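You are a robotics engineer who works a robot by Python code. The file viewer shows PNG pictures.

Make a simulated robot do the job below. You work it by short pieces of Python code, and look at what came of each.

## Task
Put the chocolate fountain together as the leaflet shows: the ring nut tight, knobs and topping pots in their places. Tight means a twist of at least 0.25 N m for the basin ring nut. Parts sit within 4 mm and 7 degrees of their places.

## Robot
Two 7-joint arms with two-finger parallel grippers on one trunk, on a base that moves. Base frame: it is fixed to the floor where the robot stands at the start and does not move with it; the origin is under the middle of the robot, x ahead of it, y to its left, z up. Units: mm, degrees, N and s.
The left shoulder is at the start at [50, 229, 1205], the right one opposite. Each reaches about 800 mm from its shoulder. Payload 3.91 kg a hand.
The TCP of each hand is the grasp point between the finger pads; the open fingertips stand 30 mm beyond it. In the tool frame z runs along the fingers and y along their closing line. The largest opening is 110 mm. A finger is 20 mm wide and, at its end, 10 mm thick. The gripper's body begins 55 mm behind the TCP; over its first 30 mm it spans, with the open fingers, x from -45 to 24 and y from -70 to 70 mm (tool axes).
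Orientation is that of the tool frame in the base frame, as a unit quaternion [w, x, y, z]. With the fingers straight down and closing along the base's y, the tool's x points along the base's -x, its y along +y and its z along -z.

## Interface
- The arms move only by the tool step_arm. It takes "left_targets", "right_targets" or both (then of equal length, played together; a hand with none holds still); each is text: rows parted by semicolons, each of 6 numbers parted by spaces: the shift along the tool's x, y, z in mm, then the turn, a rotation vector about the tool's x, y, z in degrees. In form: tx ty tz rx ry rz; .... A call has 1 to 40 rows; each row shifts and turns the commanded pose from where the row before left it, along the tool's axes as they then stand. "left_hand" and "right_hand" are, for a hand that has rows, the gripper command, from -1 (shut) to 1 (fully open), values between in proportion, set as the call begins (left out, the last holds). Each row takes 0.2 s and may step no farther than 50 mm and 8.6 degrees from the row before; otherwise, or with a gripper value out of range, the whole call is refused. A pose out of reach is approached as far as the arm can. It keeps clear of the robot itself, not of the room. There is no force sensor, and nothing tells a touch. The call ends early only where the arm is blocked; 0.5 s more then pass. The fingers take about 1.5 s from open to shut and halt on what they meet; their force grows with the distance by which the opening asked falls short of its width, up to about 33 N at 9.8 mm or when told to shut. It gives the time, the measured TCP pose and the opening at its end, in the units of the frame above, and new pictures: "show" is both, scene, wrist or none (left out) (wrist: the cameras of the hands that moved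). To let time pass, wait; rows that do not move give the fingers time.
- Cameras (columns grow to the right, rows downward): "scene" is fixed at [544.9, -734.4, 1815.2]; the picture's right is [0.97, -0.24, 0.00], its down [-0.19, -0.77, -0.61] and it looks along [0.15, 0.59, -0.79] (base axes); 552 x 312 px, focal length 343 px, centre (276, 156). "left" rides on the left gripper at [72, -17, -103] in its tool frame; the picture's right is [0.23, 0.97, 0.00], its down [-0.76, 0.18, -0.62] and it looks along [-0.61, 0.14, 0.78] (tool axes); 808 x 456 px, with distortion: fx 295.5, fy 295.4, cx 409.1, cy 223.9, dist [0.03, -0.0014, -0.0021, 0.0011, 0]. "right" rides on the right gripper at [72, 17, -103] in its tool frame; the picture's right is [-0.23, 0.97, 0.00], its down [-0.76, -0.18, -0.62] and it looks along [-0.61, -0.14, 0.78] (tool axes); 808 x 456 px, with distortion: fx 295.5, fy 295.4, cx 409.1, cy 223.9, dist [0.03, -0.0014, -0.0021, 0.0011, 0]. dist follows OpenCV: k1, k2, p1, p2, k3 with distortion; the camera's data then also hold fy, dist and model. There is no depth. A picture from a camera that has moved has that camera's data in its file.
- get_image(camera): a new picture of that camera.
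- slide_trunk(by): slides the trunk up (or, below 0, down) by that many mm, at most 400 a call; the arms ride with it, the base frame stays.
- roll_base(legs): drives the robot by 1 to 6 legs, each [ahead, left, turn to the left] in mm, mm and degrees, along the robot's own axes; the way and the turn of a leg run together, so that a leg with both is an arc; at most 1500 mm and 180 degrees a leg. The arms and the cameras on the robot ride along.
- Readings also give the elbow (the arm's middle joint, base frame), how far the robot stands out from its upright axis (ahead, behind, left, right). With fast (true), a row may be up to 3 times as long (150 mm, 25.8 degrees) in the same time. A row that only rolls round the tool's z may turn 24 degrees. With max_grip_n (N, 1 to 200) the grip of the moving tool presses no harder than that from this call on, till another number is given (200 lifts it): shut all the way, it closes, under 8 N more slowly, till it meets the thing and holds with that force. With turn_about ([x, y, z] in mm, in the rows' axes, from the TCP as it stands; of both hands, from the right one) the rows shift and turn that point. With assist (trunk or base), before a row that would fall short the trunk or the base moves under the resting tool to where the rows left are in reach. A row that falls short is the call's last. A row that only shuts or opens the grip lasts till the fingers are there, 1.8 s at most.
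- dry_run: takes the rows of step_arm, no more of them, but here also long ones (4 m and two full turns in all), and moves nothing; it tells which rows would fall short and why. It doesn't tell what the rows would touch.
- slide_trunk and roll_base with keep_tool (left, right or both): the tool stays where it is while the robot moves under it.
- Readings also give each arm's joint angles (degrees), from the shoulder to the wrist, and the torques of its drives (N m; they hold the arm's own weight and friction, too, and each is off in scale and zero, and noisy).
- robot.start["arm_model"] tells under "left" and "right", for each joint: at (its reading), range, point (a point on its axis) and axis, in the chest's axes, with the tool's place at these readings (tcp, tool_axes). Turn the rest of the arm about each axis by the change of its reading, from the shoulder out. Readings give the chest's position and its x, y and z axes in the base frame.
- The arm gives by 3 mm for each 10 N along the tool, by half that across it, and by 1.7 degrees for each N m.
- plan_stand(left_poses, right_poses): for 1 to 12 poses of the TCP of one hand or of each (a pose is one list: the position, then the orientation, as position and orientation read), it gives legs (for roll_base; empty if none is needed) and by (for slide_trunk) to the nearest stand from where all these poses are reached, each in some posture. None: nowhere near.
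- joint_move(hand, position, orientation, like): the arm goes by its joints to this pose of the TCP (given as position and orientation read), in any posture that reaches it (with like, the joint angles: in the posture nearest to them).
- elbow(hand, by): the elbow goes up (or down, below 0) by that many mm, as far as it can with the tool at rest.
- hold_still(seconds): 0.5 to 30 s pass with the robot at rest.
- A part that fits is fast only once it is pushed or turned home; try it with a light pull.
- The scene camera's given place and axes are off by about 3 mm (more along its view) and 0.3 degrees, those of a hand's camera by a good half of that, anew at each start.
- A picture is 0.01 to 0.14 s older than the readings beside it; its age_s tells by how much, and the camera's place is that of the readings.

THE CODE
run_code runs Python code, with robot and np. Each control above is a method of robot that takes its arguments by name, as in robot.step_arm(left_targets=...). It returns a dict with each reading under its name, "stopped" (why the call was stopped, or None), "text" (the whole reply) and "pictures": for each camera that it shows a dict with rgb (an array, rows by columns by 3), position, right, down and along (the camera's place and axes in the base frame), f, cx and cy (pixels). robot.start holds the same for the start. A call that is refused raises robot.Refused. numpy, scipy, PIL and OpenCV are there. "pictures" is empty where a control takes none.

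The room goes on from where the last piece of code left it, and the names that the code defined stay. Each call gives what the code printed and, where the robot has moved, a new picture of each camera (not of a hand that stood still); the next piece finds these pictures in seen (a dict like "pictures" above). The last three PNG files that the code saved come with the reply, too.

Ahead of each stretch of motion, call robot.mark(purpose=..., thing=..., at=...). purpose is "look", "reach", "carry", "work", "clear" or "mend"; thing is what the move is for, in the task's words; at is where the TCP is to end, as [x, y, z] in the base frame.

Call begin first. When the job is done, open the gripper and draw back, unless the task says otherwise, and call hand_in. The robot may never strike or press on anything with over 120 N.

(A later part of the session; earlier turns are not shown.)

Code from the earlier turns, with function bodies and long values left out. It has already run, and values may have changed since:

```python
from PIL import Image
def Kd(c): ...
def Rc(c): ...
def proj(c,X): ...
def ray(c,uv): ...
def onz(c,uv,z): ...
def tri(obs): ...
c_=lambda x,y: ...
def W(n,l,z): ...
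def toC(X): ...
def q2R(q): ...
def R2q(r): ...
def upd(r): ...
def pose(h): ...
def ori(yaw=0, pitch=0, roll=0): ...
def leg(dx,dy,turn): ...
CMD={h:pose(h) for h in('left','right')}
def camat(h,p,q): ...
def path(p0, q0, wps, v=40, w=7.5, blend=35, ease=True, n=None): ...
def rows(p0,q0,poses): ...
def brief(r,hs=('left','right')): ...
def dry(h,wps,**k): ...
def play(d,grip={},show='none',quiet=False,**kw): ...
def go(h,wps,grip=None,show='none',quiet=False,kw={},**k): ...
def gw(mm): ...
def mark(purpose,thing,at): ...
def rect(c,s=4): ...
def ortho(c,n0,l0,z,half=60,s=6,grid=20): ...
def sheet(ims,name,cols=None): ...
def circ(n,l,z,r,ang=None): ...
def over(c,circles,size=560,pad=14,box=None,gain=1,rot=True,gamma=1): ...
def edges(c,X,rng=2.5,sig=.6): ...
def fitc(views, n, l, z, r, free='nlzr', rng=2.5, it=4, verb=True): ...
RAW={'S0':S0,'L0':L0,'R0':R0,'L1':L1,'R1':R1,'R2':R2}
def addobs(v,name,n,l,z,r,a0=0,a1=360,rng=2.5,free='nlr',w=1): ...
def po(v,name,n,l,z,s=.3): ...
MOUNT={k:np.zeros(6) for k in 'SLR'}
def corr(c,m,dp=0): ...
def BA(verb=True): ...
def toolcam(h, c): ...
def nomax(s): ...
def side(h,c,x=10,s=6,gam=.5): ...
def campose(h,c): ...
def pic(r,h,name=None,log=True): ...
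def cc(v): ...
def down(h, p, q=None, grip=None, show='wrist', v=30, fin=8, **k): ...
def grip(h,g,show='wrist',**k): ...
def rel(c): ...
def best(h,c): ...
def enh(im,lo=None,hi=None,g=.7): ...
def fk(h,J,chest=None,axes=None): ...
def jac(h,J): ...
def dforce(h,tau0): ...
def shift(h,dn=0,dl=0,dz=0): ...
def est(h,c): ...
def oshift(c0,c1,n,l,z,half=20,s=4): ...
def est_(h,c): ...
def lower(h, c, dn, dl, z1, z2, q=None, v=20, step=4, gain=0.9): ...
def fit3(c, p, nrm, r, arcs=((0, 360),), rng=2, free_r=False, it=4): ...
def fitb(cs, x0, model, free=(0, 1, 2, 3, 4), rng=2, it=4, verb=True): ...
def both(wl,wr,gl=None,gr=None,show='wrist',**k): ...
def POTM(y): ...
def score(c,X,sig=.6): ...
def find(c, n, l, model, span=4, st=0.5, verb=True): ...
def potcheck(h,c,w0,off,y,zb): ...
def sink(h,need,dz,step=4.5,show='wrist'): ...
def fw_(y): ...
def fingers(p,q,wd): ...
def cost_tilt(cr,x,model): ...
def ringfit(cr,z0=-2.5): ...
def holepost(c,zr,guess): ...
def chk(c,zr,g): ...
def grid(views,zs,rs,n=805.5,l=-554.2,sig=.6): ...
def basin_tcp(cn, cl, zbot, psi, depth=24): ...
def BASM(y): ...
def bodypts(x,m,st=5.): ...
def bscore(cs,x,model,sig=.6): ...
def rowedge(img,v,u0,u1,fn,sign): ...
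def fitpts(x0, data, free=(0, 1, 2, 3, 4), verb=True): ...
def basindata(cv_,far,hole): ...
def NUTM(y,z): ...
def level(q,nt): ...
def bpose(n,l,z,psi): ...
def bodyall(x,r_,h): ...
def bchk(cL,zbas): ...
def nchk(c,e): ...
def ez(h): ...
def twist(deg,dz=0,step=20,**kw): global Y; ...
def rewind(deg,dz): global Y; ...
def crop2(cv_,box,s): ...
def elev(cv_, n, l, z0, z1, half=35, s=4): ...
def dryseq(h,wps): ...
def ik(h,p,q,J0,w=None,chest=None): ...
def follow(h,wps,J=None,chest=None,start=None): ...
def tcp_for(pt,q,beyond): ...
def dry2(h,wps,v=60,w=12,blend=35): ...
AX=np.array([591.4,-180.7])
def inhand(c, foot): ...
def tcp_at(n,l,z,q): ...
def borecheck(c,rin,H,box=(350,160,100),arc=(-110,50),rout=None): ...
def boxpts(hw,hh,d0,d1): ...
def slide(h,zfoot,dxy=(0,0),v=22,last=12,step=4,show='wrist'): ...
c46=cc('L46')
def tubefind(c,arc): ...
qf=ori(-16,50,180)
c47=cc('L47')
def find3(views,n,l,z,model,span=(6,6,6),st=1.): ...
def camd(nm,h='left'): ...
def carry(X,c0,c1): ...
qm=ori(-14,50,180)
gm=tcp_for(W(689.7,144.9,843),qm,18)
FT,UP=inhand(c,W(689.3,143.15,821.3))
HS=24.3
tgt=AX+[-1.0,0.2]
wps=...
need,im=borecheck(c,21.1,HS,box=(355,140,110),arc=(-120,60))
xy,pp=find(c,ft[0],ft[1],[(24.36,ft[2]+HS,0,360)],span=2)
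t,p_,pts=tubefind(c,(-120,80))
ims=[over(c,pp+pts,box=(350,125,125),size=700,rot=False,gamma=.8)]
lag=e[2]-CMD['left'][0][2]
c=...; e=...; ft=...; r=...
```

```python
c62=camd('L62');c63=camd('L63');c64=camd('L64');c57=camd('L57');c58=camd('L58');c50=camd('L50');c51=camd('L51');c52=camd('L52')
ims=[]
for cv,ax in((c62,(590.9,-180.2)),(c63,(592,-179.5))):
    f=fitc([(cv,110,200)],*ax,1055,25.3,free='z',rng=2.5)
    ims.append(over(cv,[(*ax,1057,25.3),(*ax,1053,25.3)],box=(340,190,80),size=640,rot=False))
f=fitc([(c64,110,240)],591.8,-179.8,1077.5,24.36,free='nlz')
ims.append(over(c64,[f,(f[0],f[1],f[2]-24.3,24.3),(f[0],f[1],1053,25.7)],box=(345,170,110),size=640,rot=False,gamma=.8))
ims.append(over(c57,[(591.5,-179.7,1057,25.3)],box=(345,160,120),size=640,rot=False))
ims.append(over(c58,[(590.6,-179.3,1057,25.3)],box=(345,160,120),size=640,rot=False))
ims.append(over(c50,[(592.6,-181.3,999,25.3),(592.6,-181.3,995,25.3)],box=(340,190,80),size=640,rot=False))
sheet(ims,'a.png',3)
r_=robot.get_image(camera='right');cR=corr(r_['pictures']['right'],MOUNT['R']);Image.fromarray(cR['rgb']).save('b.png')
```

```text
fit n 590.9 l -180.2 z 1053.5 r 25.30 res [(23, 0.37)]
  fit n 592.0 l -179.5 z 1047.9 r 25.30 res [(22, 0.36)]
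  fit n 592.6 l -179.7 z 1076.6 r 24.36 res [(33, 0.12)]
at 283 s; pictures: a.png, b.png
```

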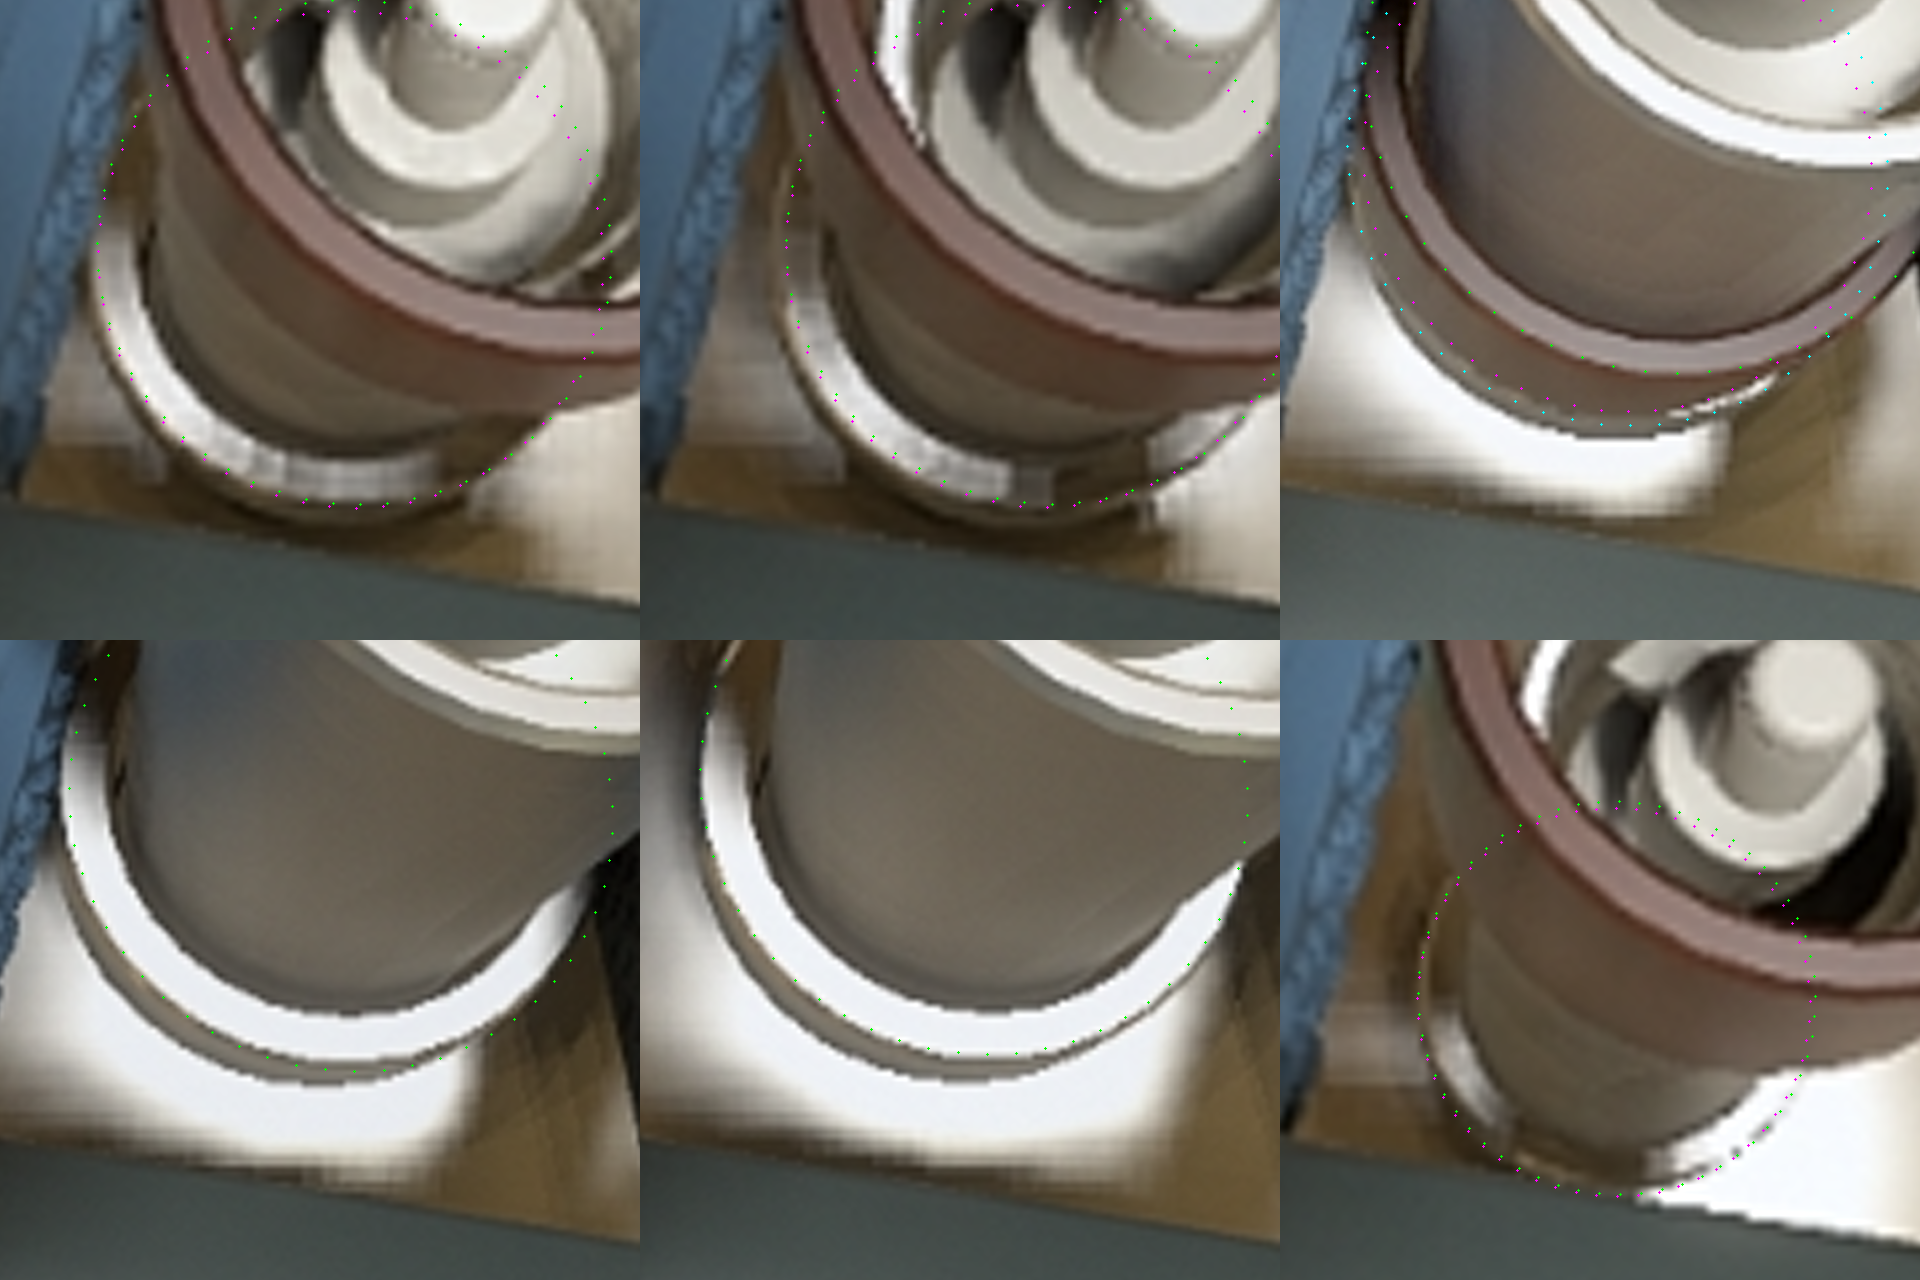

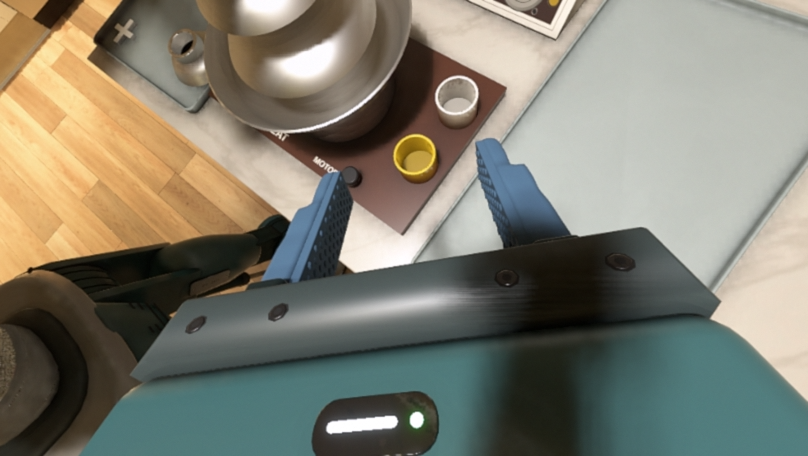

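```python
fB=fitc([(cR,150,330)],591.5,-180.3,953,122.5,free='nl')
fB2=fitc([(cR,150,330)],591.5,-180.3,953,122.5,free='z')
ax=fB[:2]
fL=fitc([(cR,180,300)],591.5,-180.3,952,87,free='z',rng=3)
fM=fitc([(cR,190,290)],591.5,-180.3,1012,68.5,free='z',rng=3)
sheet([over(cR,[fB2,fL,fM],box=(190,-40,240),size=1000,rot=False)],'a.png')
# same rims when the tiers lay on the trays
f=fitc([(c46,30,170)],540,-502.6,822,87,free='zr');f=fitc([(c47,170,330)],848.8,244.1,822,68.5,free='zr')
```

```text
fit n 590.8 l -182.3 z 953.0 r 122.50 res [(38, 0.2)]
  fit n 591.5 l -180.3 z 950.1 r 122.50 res [(38, 0.12)]
  fit n 591.5 l -180.3 z 956.5 r 87.00 res [(23, 0.09)]
  fit n 591.5 l -180.3 z 1015.3 r 68.50 res [(17, 0.08)]
  fit n 540.0 l -502.6 z 822.6 r 84.58 res [(10, 0.41)]
  fit n 848.8 l 244.1 z 826.9 r 67.30 res [(37, 0.17)]
at 283 s; pictures: a.png
```

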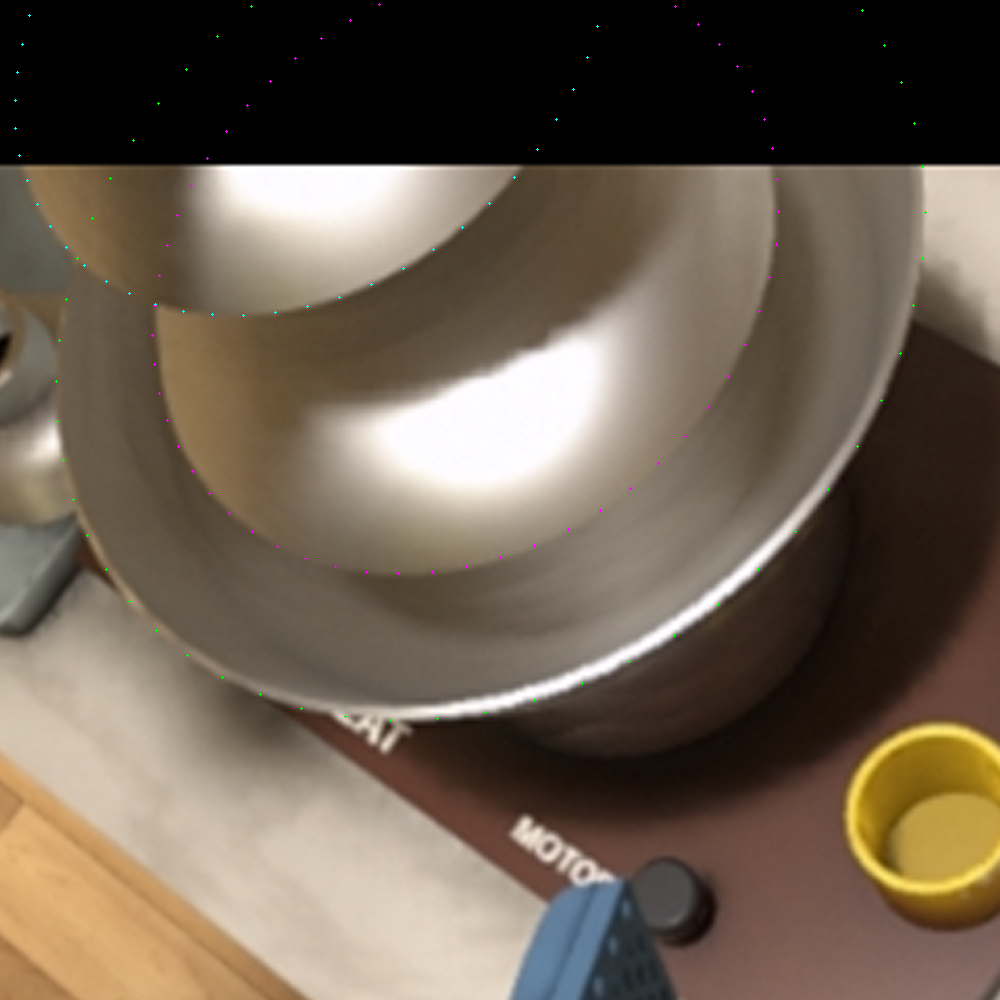

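```python
c42=camd('L42');c43=camd('L43');c44=camd('L44');c59=camd('L59');c61=camd('L61');c60=camd('L60')
b3=find3([c42,c44],516,93,860,[(25.4,0,0,360),(21.2,0,0,360)],span=(4,4,4));print(b3)
a=fitc([c42,c44],*b3[1:],25.5,free='nlzr',rng=1.5);b=fitc([c42,c44],*a[:3],21.2,free='nlzr',rng=1.5)
bb=fitc([(c44,90,190)],a[0],a[1],a[2]-14,25.7,free='z');bi=fitc([(c44,-90,10)],a[0],a[1],a[2]-18.5,20.6,free='z')
rim=fitc([(c44,60,200)],a[0],a[1],824,52,free='zr')
ST3=a
ims=[over(c44,[a,b,bb,bi,rim],size=640,pad=10,rot=False,gamma=.8)]
br=fitc([c42,c44,c57],604,116,830,19,free='nlzr');bh=fitc([c42,c44,c57],*br[:3],5.5,free='nlzr',rng=1.5);bf=fitc([(c44,90,220)],br[0],br[1],822,br[3],free='z')
ims.append(over(c44,[br,bh,bf],size=640,pad=10,rot=False,gamma=.7));ims.append(over(c57,[br,bh,bf],size=640,pad=10,rot=False,gamma=.7))
cw=fitc([c59,c61],697,250,863.6,29.5,free='nlzr',rng=3);cw=fitc([c59,c61],*cw,free='nlzr',rng=1.5)
ims+=[over(c59,[cw],size=640,pad=25,rot=False,gamma=.8),over(c61,[cw],size=640,pad=25,rot=False,gamma=.8),elev(c61,cw[0],cw[1],780,910,half=45,s=5)]
sheet(ims,'a.png',3)
```

```text
[  5.6 515.   95.  861. ]
  fit n 514.5 l 96.1 z 861.9 r 25.22 res [(88, 0.19), (77, 0.39)]
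  fit n 514.6 l 95.9 z 861.7 r 21.01 res [(83, 0.25), (82, 0.38)]
  fit n 514.5 l 96.1 z 848.4 r 25.70 res [(23, 0.36)]
  fit n 514.5 l 96.1 z 844.5 r 20.60 res [(25, 0.34)]
  fit n 514.5 l 96.1 z 824.5 r 50.52 res [(31, 0.37)]
  fit n 603.3 l 116.2 z 830.9 r 19.22 res [(90, 0.12), (50, 0.76), (58, 0.43)]
  fit n 604.0 l 115.9 z 830.3 r 5.48 res [(85, 0.12), (43, 0.77), (44, 0.43)]
  fit n 603.3 l 116.2 z 824.0 r 19.22 res [(33, 0.62)]
  fit n 698.1 l 253.3 z 860.8 r 30.34 res [(63, 0.24), (35, 0.47)]
  fit n 698.0 l 253.1 z 861.3 r 30.20 res [(64, 0.2), (33, 0.49)]
at 283 s; pictures: a.png
```

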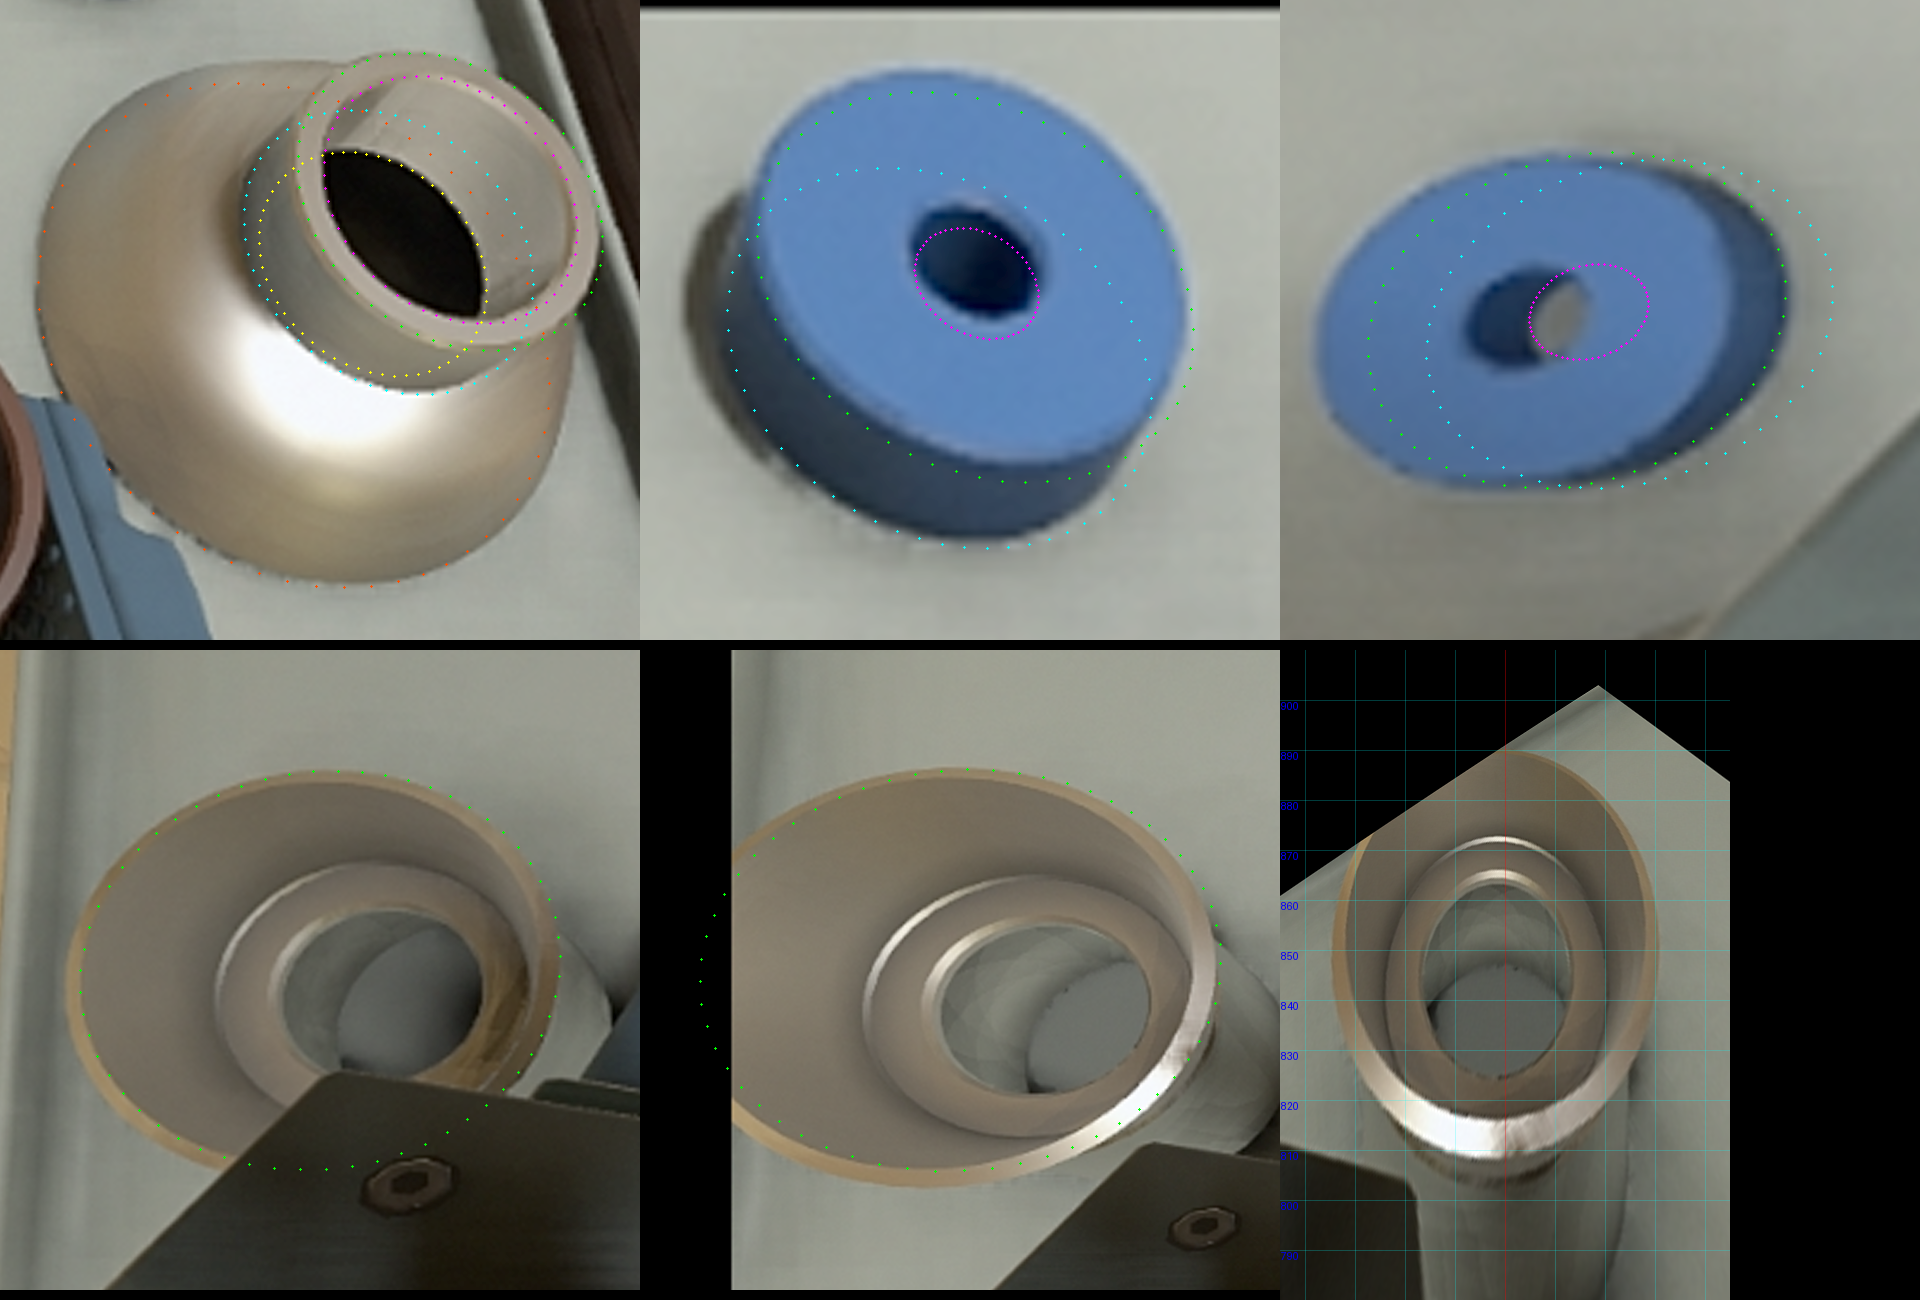

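```python
p0,q0=CMD['left']
for yw,pt_,by in((-20,38,15),(-30,38,15),(-25,45,17),(-30,50,18)):
    qm=ori(yw,pt_,180);gm=tcp_for(W(514.5,96,868-(pt_-38)/4),qm,by);qe=ori(-20,pt_,180)
    wl=[(p0+W(0,0,3)-q0.apply([0,0,62]),q0),(W(585,-50,1120),ori(-18,45,180)),(W(570,85,1000),qm),(gm+W(0,0,42),qm)]
    seq=wl+[(gm,qm),(gm+W(5,0,70),qm),(W(585,70,1060),qm),(W(600,-60,1215),qe),(W(581,-176,1215),qe),(W(581,-176,1110),qe)]
    print('---',yw,pt_);dry2('left',seq);follow('left',seq)
```

```text
--- -20 38
19 every row is in reach
[ 532. -162. 1130.] [ 120.   19. -103.  131.   59.  -79.  -73.] err 0.0 elbow [ 461.  155. 1347.]
[ 585.  -50. 1120.] [ 119.   46. -109.  132.   61.  -66.  -99.] err 0.0 elbow [ 410.  284. 1307.]
[ 570.   85. 1000.] [ 109.   74. -123.  135.   51.  -51. -122.] err 0.0 elbow [ 309.  374. 1223.]
[506.  99. 922.] [  98.   81. -133.  140.   23.  -47. -110.] err 0.0 elbow [ 277.  386. 1196.]
[506.  99. 880.] [  92.   75. -136.  135.   11.  -44.  -99.] err 0.0 elbow [ 304.  377. 1189.]
[511.  99. 950.] [ 101.   83. -129.  142.   33.  -49. -117.] err 0.0 elbow [ 265.  389. 1199.]
[ 585.   70. 1060.] [ 115.   71. -116.  133.   65.  -57. -126.] err 0.0 elbow [ 322.  366. 1243.]
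[ 600.  -60. 1215.] [ 128.   42. -100.  117.   89.  -71. -119.] err 0.0 elbow [ 401.  267. 1348.]
[ 581. -176. 1215.] [ 128.   20.  -98.  108.   89.  -72. -106.] err 0.0 elbow [ 438.  162. 1380.]
[ 581. -176. 1110.] [ 119.   19. -107.  116.   73.  -66.  -93.] err 0.0 elbow [ 464.  154. 1341.]
--- -30 38
19 every row is in reach
[ 532. -162. 1130.] [ 120.   19. -103.  131.   59.  -79.  -73.] err 0.0 elbow [ 461.  155. 1347.]
[ 585.  -50. 1120.] [ 119.   46. -109.  132.   61.  -66.  -99.] err 0.0 elbow [ 410.  284. 1307.]
[ 570.   85. 1000.] [ 109.   77. -122.  132.   60.  -45. -140.] err 0.0 elbow [ 295.  379. 1219.]
[507. 101. 922.] [  99.   85. -132.  138.   33.  -38. -129.] err 0.0 elbow [ 257.  390. 1194.]
[507. 101. 880.] [  93.   79. -135.  133.   18.  -34. -116.] err 0.0 elbow [ 285.  383. 1190.]
[512. 101. 950.] [ 102.   87. -128.  140.   43.  -41. -136.] err 0.0 elbow [ 246.  392. 1195.]
[ 585.   70. 1060.] [ 115.   73. -115.  131.   72.  -52. -143.] err 0.0 elbow [ 310.  372. 1237.]
[ 600.  -60. 1215.] [ 128.   42. -101.  117.   89.  -71. -119.] err 0.0 elbow [ 401.  267. 1348.]
[ 581. -176. 1215.] [ 128.   20.  -98.  108.   89.  -72. -106.] err 0.0 elbow [ 437.  162. 1380.]
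[ 581. -176. 1110.] [ 119.   19. -107.  116.   73.  -66.  -93.] err 0.0 elbow [ 464.  153. 1341.]
--- -25 45
19 every row is in reach
[ 532. -162. 1130.] [ 120.   19. -103.  131.   59.  -79.  -73.] err 0.0 elbow [ 461.  155. 1347.]
[ 585.  -50. 1120.] [ 119.   46. -109.  132.   61.  -66.  -99.] err 0.0 elbow [ 410.  284. 1307.]
[ 570.   85. 1000.] [ 107.   79. -124.  136.   43.  -43. -125.] err 0.0 elbow [ 286.  383. 1212.]
[504. 101. 920.] [  95.   86. -135.  140.   10.  -37. -109.] err 0.0 elbow [ 250.  392. 1190.]
[504. 101. 878.] [  89.   79. -138.  134.   -6.  -37.  -94.] err 0.0 elbow [ 283.  384. 1185.]
[509. 101. 948.] [  98.   89. -131.  142.   22.  -39. -119.] err 0.0 elbow [ 235.  394. 1191.]
[ 585.   70. 1060.] [ 113.   76. -116.  135.   58.  -49. -130.] err 0.0 elbow [ 300.  377. 1229.]
[ 600.  -60. 1215.] [ 127.   44. -101.  122.   80.  -68. -113.] err 0.0 elbow [ 397.  277. 1341.]
[ 581. -176. 1215.] [127.  22. -98. 113.  79. -71. -99.] err 0.0 elbow [ 438.  169. 1377.]
[ 581. -176. 1110.] [ 118.   19. -108.  120.   62.  -67.  -86.] err 0.0 elbow [ 466.  156. 1336.]
--- -30 50
19 every row is in reach
[ 532. -162. 1130.] [ 120.   19. -103.  131.   59.  -79.  -73.] err 0.0 elbow [ 461.  155. 1347.]
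[ 585.  -50. 1120.] [ 119.   46. -109.  132.   61.  -66.  -99.] err 0.0 elbow [ 410.  284. 1307.]
[ 570.   85. 1000.] [ 106.   82. -125.  135.   39.  -34. -129.] err 0.0 elbow [ 269.  388. 1205.]
[503. 103. 919.] [  94.   89. -137.  138.    1.  -28. -108.] err 0.0 elbow [ 231.  394. 1188.]
[503. 103. 877.] [  88.   82. -139.  132.  -20.  -29.  -87.] err 0.0 elbow [ 269.  387. 1183.]
[508. 103. 947.] [  96.   92. -131.  140.   17.  -29. -121.] err 0.0 elbow [ 215.  396. 1188.]
[ 585.   70. 1060.] [ 111.   80. -117.  135.   56.  -41. -136.] err 0.0 elbow [ 282.  384. 1219.]
[ 600.  -60. 1215.] [ 126.   45. -101.  125.   73.  -67. -109.] err 0.0 elbow [ 395.  283. 1335.]
[ 581. -176. 1215.] [126.  22. -98. 117.  72. -71. -95.] err 0.0 elbow [ 440.  172. 1372.]
[ 581. -176. 1110.] [ 117.   19. -108.  123.   54.  -69.  -81.] err 0.0 elbow [ 469.  157. 1330.]
at 283 s; pictures: scene
```

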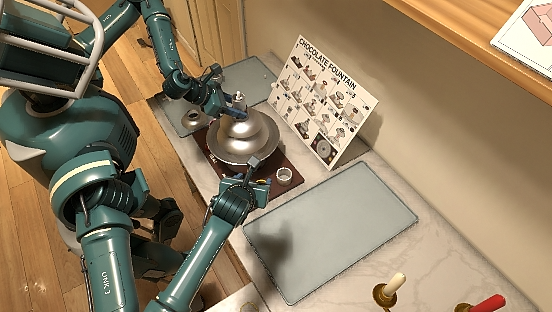

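```python
p0,q0=CMD['left']
qm=ori(-24,42,180);gm=tcp_for(W(514.5,96,867),qm,16);qe=ori(-20,42,180)
wl=[(p0+W(0,0,4)-q0.apply([0,0,70]),q0),(W(572,-50,1130),ori(-18,45,180)),(W(565,85,1000),qm),(gm+W(0,0,42),qm)]
dry2('left',wl+[(gm,qm)])
mark('clear','short spacer',wl[0][0])
r=grip('left',gw(66),show='wrist',quiet=True);c=pic(r,'left','L65',log=False)
f=fitc([(c,110,240)],591.8,-179.8,1077.5,24.36,free='nlz')
mark('reach','small tier',gm)
r=go('left',wl,show='both',v=38)
c=pic(r,'left','L66',log=False);e=est('left',c)
xy,pp=find(c,514.5,96,[(25.3,861.8,0,360),(21.1,861.8,0,360)],span=5)
a=fitc([c],*xy,861.8,21,free='nlz',rng=1.5)
sheet([over(c,pp+[a],size=800,pad=50,rot=False,gamma=.8)],'a.png')
```

```text
9 every row is in reach
left cam-derived C [ 577.71 -174.31 1085.08] err [ 0.54  0.65 -1.59] rot [0.14 0.2  0.17]
  fit n 592.6 l -180.1 z 1076.0 r 24.36 res [(32, 0.0)]
left C [501.71  99.3  920.4 ] err [-3.01 -1.06 -0.49] rot [-0.09 -0.11  0.22] grip 66.2 J [90.3, 84.2, -128.6, 140.4, 15.9, -41.3, -111.5]
t 286.7 chest [ 133.88 -140.23 1200.8 ] stopped None
left cam-derived C [502.76  98.39 921.2 ] err [-1.96 -1.96  0.31] rot [-0.04 -0.08  0.29]
est [502.11  98.64 920.37] err [-2.61 -1.71 -0.52] fk-cam [-0.89 -0.15 -1.71]
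  found [516.34  94.4 ] score 8.5
  fit n 516.3 l 94.5 z 862.6 r 21.00 res [(90, 0.12)]
at 287 s; pictures: scene, left, a.png
```

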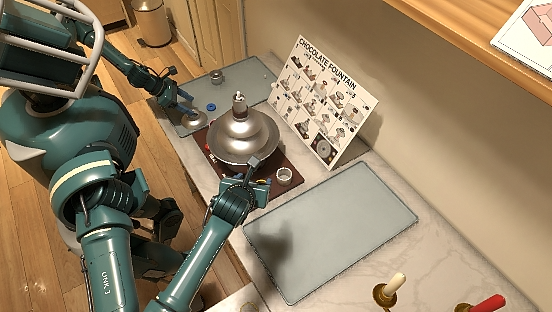

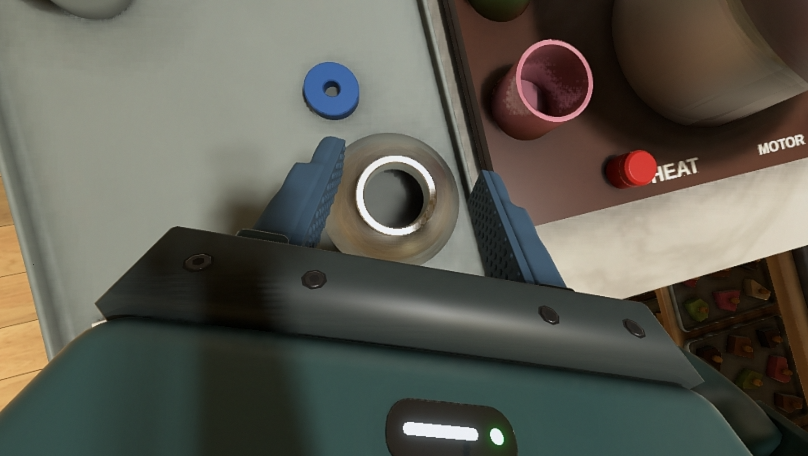

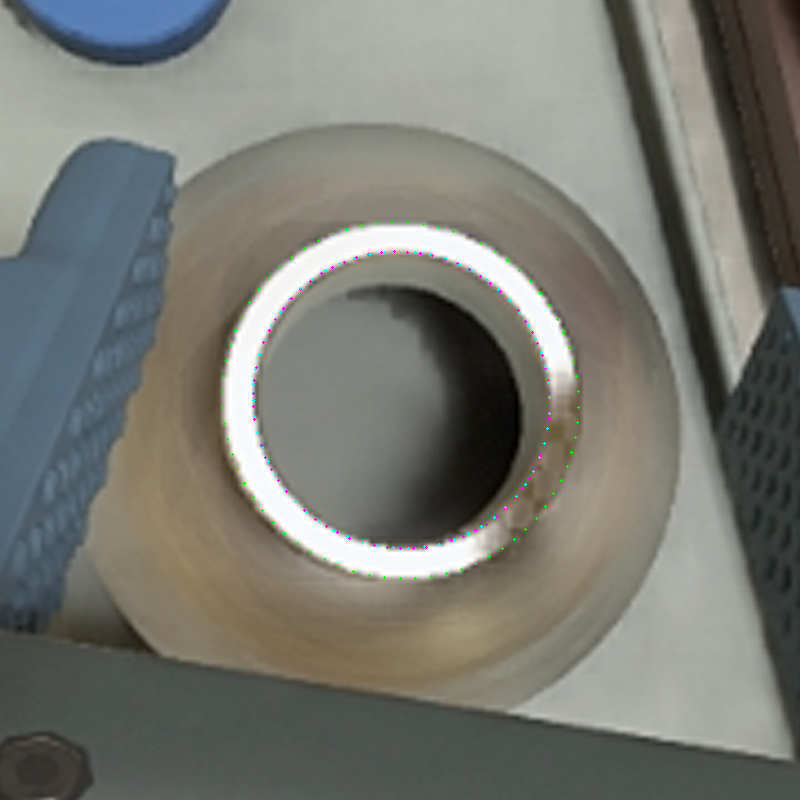

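```python
gm=tcp_for(W(516.8,95.2,867.3),qm,16)
r=down('left',gm,qm,grip=gw(64),show='wrist')
c=pic(r,'left','L67',log=False);e=est('left',c)
xy,pp=find(c,516.3,94.4,[(25.3,862,0,360),(21.1,862,0,360)],span=3)
o=c['tq'].inv().apply(W(xy[0],xy[1],867)-c['tp']);low=e[2]-30*np.cos(np.radians(42))-10*np.sin(np.radians(42));print('axis point in tool',o,'lowest',low)
if abs(o[1])<2.5 and 13<o[2]<20 and low<853:
    r=grip('left',-1,show='wrist');c=pic(r,'left','L68',log=False);e=est('left',c)
    f2=fitc([c],*xy,862,21.0,free='nlz');f1=fitc([c],*f2[:3],25.3,free='nlr')
    f3=fitc([(c,-120,60)],f2[0],f2[1],844,20.6,free='z');f4=fitc([(c,-60,20)],f2[0],f2[1],825,51,free='r')
    f5=fitc([(c,-120,60)],f2[0],f2[1],f2[2]-18.5,20.6,free='nlr')
    sheet([over(c,[f1,f2,f5,f4],size=800,pad=5,rot=False,gamma=.8)],'a.png')
```

```text
left C [504.79  97.17 877.  ] err [-2.23 -2.38 -2.19] rot [ 0.01 -0.15  0.26] grip 64.3 J [78.9, 79.3, -124.4, 134.9, 5.0, -39.7, -102.6]
t 287.9 chest [ 133.22 -140.63 1197.1 ] stopped None
left cam-derived C [506.05  98.43 878.74] err [-0.97 -1.12 -0.45] rot [-0.08 -0.2   0.34]
est [505.23  97.64 877.55] err [-1.79 -1.91 -1.64] fk-cam [-1.2  -1.11 -1.83]
  found [515.68  95.3 ] score 9.1
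axis point in tool [-0.42 -0.99 15.46] lowest 848.5611180794424
left C [504.79  97.17 877.1 ] err [-2.23 -2.38 -2.09] rot [-0.09 -0.11  0.22] grip 51.2 J [79.0, 79.3, -124.4, 134.9, 5.0, -39.7, -102.6]
t 289.0 chest [ 133.22 -140.63 1197.1 ] stopped None
left cam-derived C [505.91  98.42 878.73] err [-1.1  -1.13 -0.46] rot [-0.06 -0.2   0.33]
est [505.37  97.63 877.76] err [-1.65 -1.93 -1.43] fk-cam [-0.51 -1.13 -1.28]
  fit n 515.1 l 94.5 z 862.9 r 21.00 res [(88, 0.12)]
  fit n 515.0 l 94.5 z 862.9 r 25.01 res [(90, 0.12)]
  fit n 515.1 l 94.5 z 844.4 r 20.60 res [(43, 0.07)]
  fit n 515.1 l 94.5 z 825.0 r 53.19 res [(20, 0.13)]
  fit n 515.2 l 94.5 z 844.4 r 20.54 res [(44, 0.01)]
at 289 s; pictures: scene, left, a.png
```

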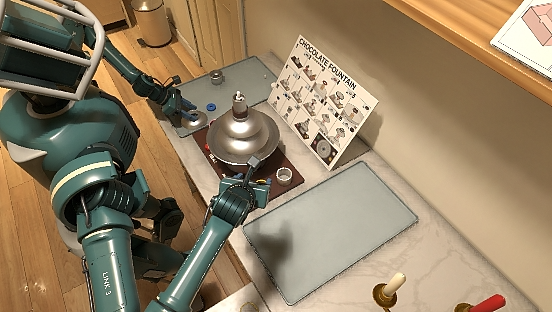

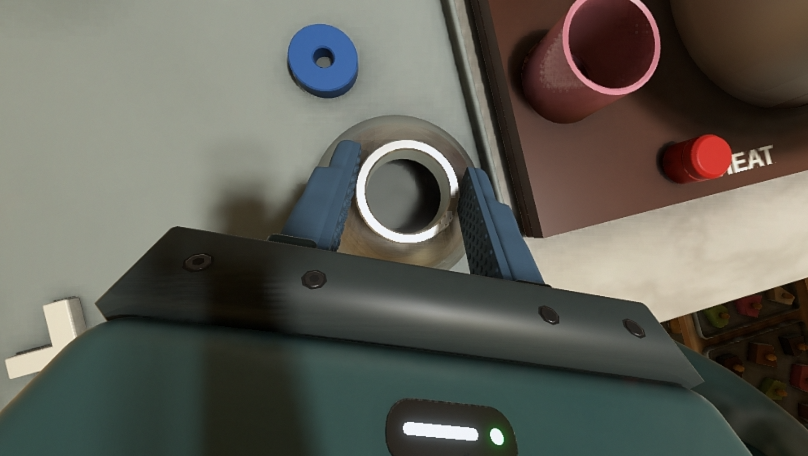

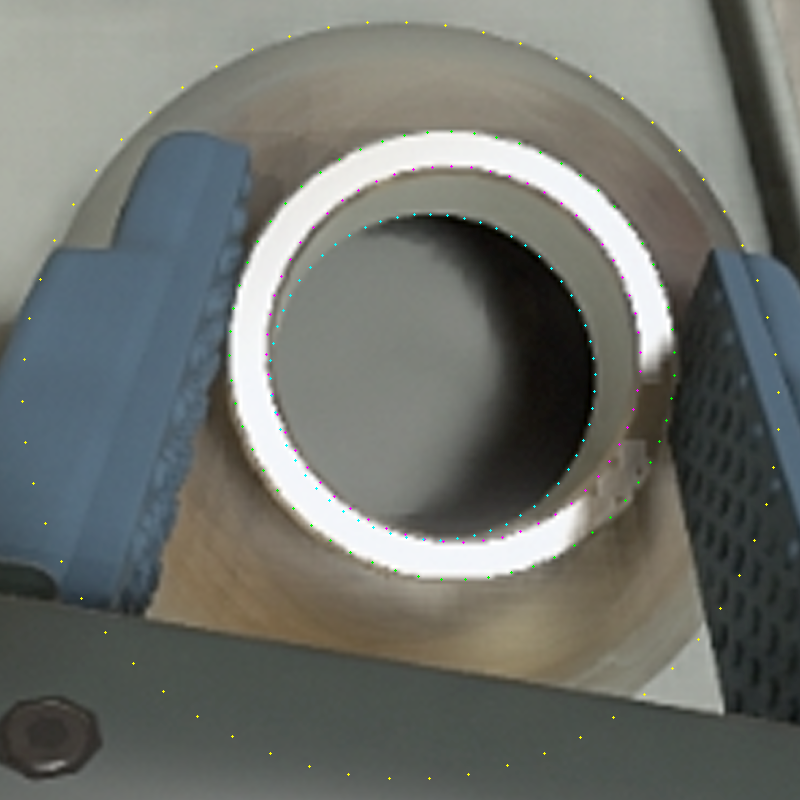

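```python
FT,UP=inhand(c,W(515.15,94.5,844.4));c68=c
ring=circ(515,94.5,862.9,25.01);ring2=circ(515.1,94.5,862.9,21);rimp=circ(515.1,94.5,825,53.19,np.arange(-60,20,3.))
tgt=AX+[-.7,0.6]
wps=[(gm+W(4,0,80),qm),(W(580,65,1075),qm),(tcp_at(600,-65,1177,qe),qe),(tcp_at(*tgt,1177,qe),qe),(tcp_at(*tgt,1129,qe),qe)]
dry2('left',wps+[(tcp_at(*AX,1073,qe),qe)])
mark('carry','small tier',tcp_at(*AX,1078,qe))
r=go('left',wps,show='wrist',v=32)
c=pic(r,'left','L69',log=False);e=est('left',c)
ft=toC(c['tp']+c['tq'].apply(FT));xy,pp=find(c,ft[0],ft[1],[(21,ft[2]+18.5,0,360)],span=1.5)
t,p_,pts=tubefind(c,(-130,90));print('foot',ft,'need',t-xy)
sheet([over(c,[carry(X,c68,c) for X in(ring,ring2,rimp)]+pts,box=(335,110,150),size=800,rot=False)],'a.png')
```

```text
11 every row is in reach
left C [ 583.37 -178.62 1162.9 ] err [ 2.01 -1.82 -0.46] rot [-0.17 -0.26  0.14] grip 51.2 J [117.4, 20.8, -97.8, 115.4, 71.9, -72.9, -96.2]
t 293.2 chest [ 133.33 -139.4  1203.9 ] stopped None
left cam-derived C [ 582.31 -177.48 1163.08] err [ 0.96 -0.68 -0.28] rot [-0.22 -0.16  0.02]
est [ 582.37 -177.91 1162.36] err [ 1.02 -1.11 -1.  ] fk-cam [-0.87 -0.14 -1.97]
  found [ 591.74 -180.84] score 8.2
tube [ 591.01 -180.15] pin [ 591.76 -179.84]
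foot [ 591.75 -180.91 1128.76] need [-0.73  0.69]
at 293 s; pictures: scene, left, a.png
```

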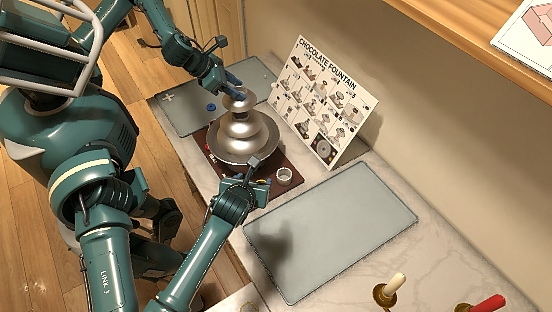

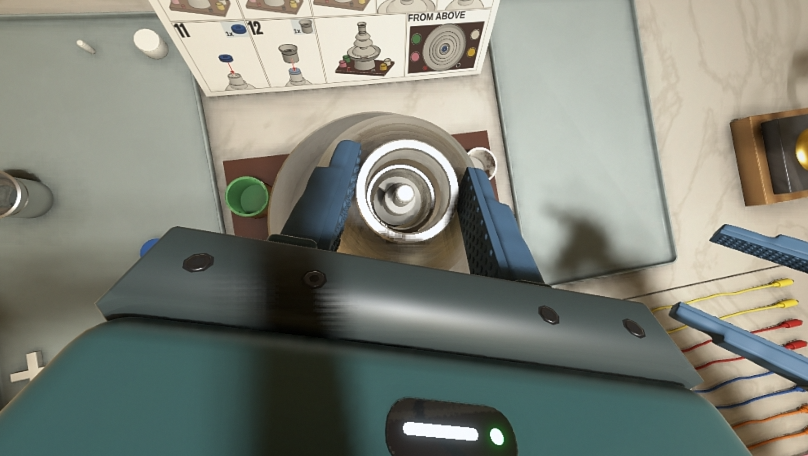

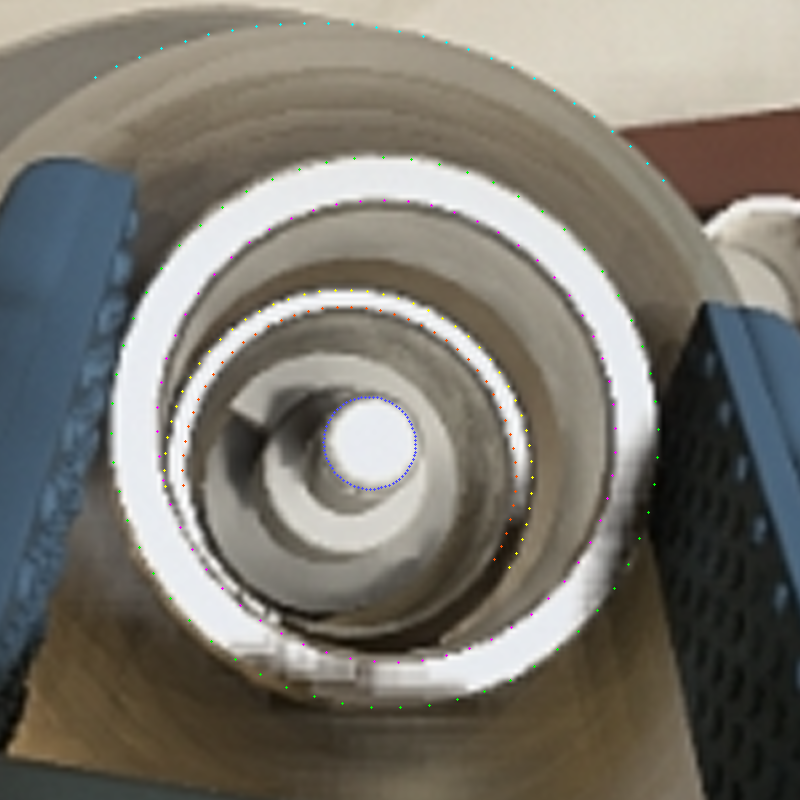

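```python
c,e=sink('left',(-.5,.4),12)
ft=toC(c['tp']+c['tq'].apply(FT));xy,pp=find(c,ft[0],ft[1],[(21,ft[2]+18.5,0,360)],span=1.5)
t,p_,pts=tubefind(c,(-130,90));print('foot',ft,'need',t-xy)
ims=[over(c,[carry(X,c68,c) for X in(ring,ring2,rimp)]+pts,box=(335,110,150),size=700,rot=False)]
lag=e[2]-CMD['left'][0][2]
if lag<2.0 and np.linalg.norm(xy-ft[:2])<.6 and np.linalg.norm(t-xy)<1.5:
    r,c,e=slide('left',1075,dxy=(t-xy)*.5,v=15,show='wrist');RAW['L70']=r['pictures']['left']
    ims.append(over(c,[carry(X,c68,c) for X in(ring,ring2,rimp)],box=(325,100,170),size=700,rot=False))
sheet(ims,'a.png')
```

```text
left C [ 580.7  -176.85 1151.2 ] err [-0.15 -0.45 -0.16] rot [-0.1  -0.06  0.13] grip 51.2 J [116.3, 20.8, -98.7, 116.3, 70.0, -72.6, -94.9]
t 294.3 chest [ 133.42 -139.43 1203.9 ] stopped None
left cam-derived C [ 581.98 -175.68 1152.33] err [1.13 0.72 0.97] rot [-0.14 -0.02  0.16]
est [ 581.24 -176.45 1151.08] err [ 0.38 -0.05 -0.28] fk-cam [-0.94 -1.14 -2.62]
hand pushes: F [ 0.16 -3.9  -0.35] M [ 0.54 -0.24  0.57]
  found [ 591.42 -179.05] score 8.3
tube [ 591.8 -179.5] pin [ 592.38 -179.45]
foot [ 591.35 -179.04 1117.98] need [ 0.38 -0.44]
left C [ 580.97 -178.21 1115.5 ] err [-0.08 -1.59  6.14] rot [-0.21 -0.68  0.18] grip 51.2 J [112.5, 20.2, -102.0, 118.2, 63.1, -71.6, -90.7]
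t 296.0 chest [ 133.03 -139.93 1206.  ] stopped None
left cam-derived C [ 581.51 -176.57 1115.08] err [0.47 0.05 5.72] rot [-0.19 -0.77  0.07]
est [ 581.21 -177.23 1115.21] err [ 0.17 -0.6   5.85] fk-cam [-0.35 -0.32 -0.03]
hand pushes: F [ -1.21   2.8  -12.79] M [-0.7  -0.47 -0.43]
foot [ 591.02 -180.62 1080.98]
at 296 s; pictures: scene, left, a.png
```

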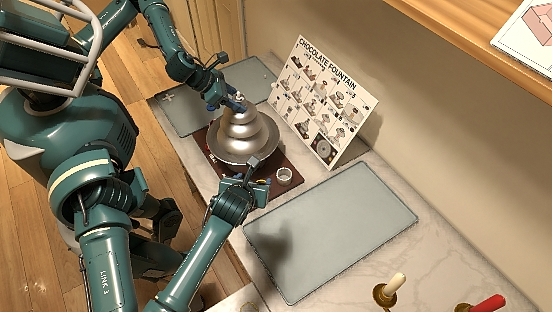

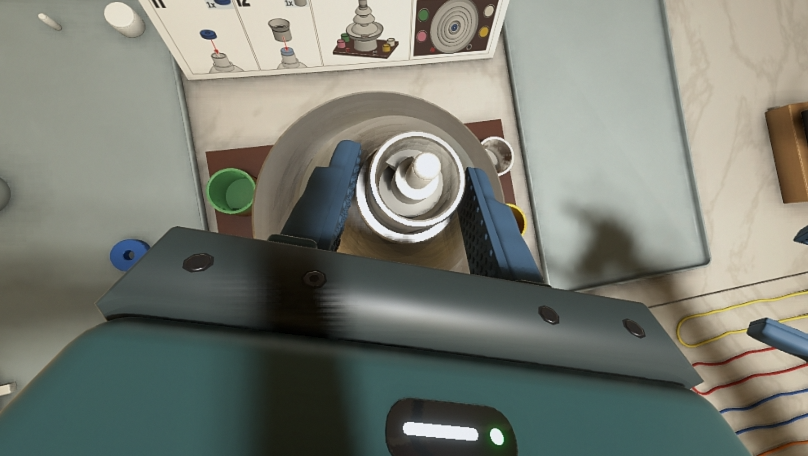

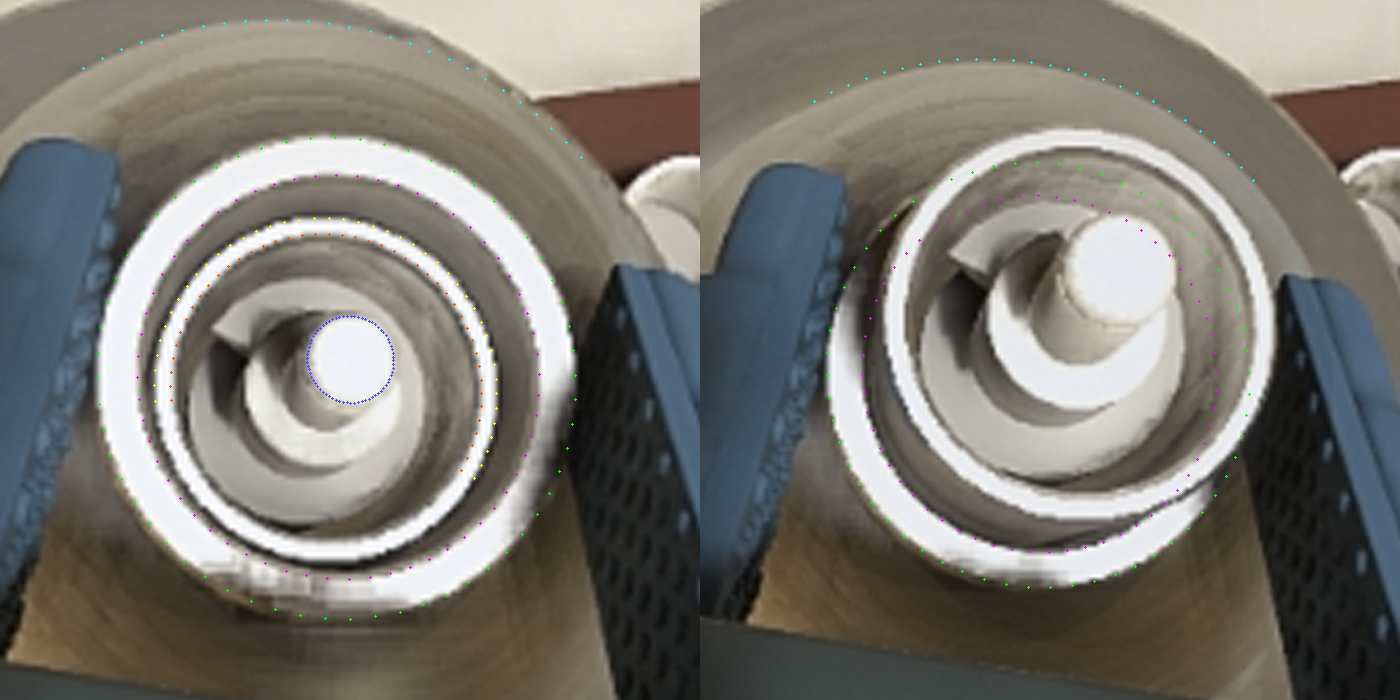

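```python
c66=camd('L66');c70=camd('L70');c69=camd('L69')
ims=[]
for cv in(c66,c68):
    xy,_=find(cv,604,116,[(19,830.5,0,360),(5.6,830.5,0,360)],span=4)
    a=fitc([cv],*xy,830.5,19,free='nlr',rng=1.2);b=fitc([cv],*xy,830.5,5.6,free='nlr',rng=1.2)
    f=fitc([(cv,130,230)],a[0],a[1],822,a[3],free='z',rng=2)
    ims.append(over(cv,[a,b,f],size=640,pad=8,rot=False,gamma=.7))
b3=find3([c66,c57,c44],604,116,831,[(19,0,0,360),(5.6,0,0,360)],span=(3,3,4));print(b3)
a=fitc([c66,c57,c44,c68],*b3[1:],19,free='nlzr',rng=1.5)
ims.append(over(c57,[a],size=640,pad=8,rot=False,gamma=.7))
b3=find3([c59,c61],697,253,864,[(29.8,0,-120,120)],span=(4,4,5));print(b3)
cw=fitc([c59,c61],*b3[1:],29.8,free='nlzr',rng=1.5)
ims+=[over(c59,[cw],size=640,pad=25,rot=False,gamma=.8),over(c61,[cw],size=640,pad=25,rot=False,gamma=.8)]
ims.append(over(c69,[cw],size=640,pad=35,rot=False,gamma=.8))
sheet(ims,'a.png',3)
ims=[elev(camd(nm),cw[0],cw[1],780,910,half=45,s=5) for nm in('L38','L39','L45','L19')]
sheet(ims,'b.png')
```

```text
found [604.57 117.51] score 6.1
  fit n 604.5 l 117.6 z 830.5 r 19.30 res [(88, 0.06)]
  fit n 604.2 l 117.7 z 830.5 r 5.89 res [(90, 0.08)]
  fit n 604.5 l 117.6 z 822.2 r 19.30 res [(25, 0.0)]
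  found [604.4  118.52] score 5.9
  fit n 604.4 l 118.6 z 830.5 r 19.45 res [(89, 0.06)]
  fit n 604.2 l 118.6 z 830.5 r 5.77 res [(90, 0.12)]
  fit n 604.4 l 118.6 z 822.2 r 19.45 res [(25, 0.12)]
[  6.02 603.   118.   833.  ]
  fit n 602.4 l 118.6 z 833.8 r 19.06 res [(86, 0.65), (90, 0.53), (89, 0.12), (89, 0.11)]
[  3.32 698.   257.   860.  ]
  fit n 697.7 l 256.1 z 861.0 r 29.29 res [(63, 0.34), (66, 0.08)]
at 296 s; pictures: a.png, b.png
```

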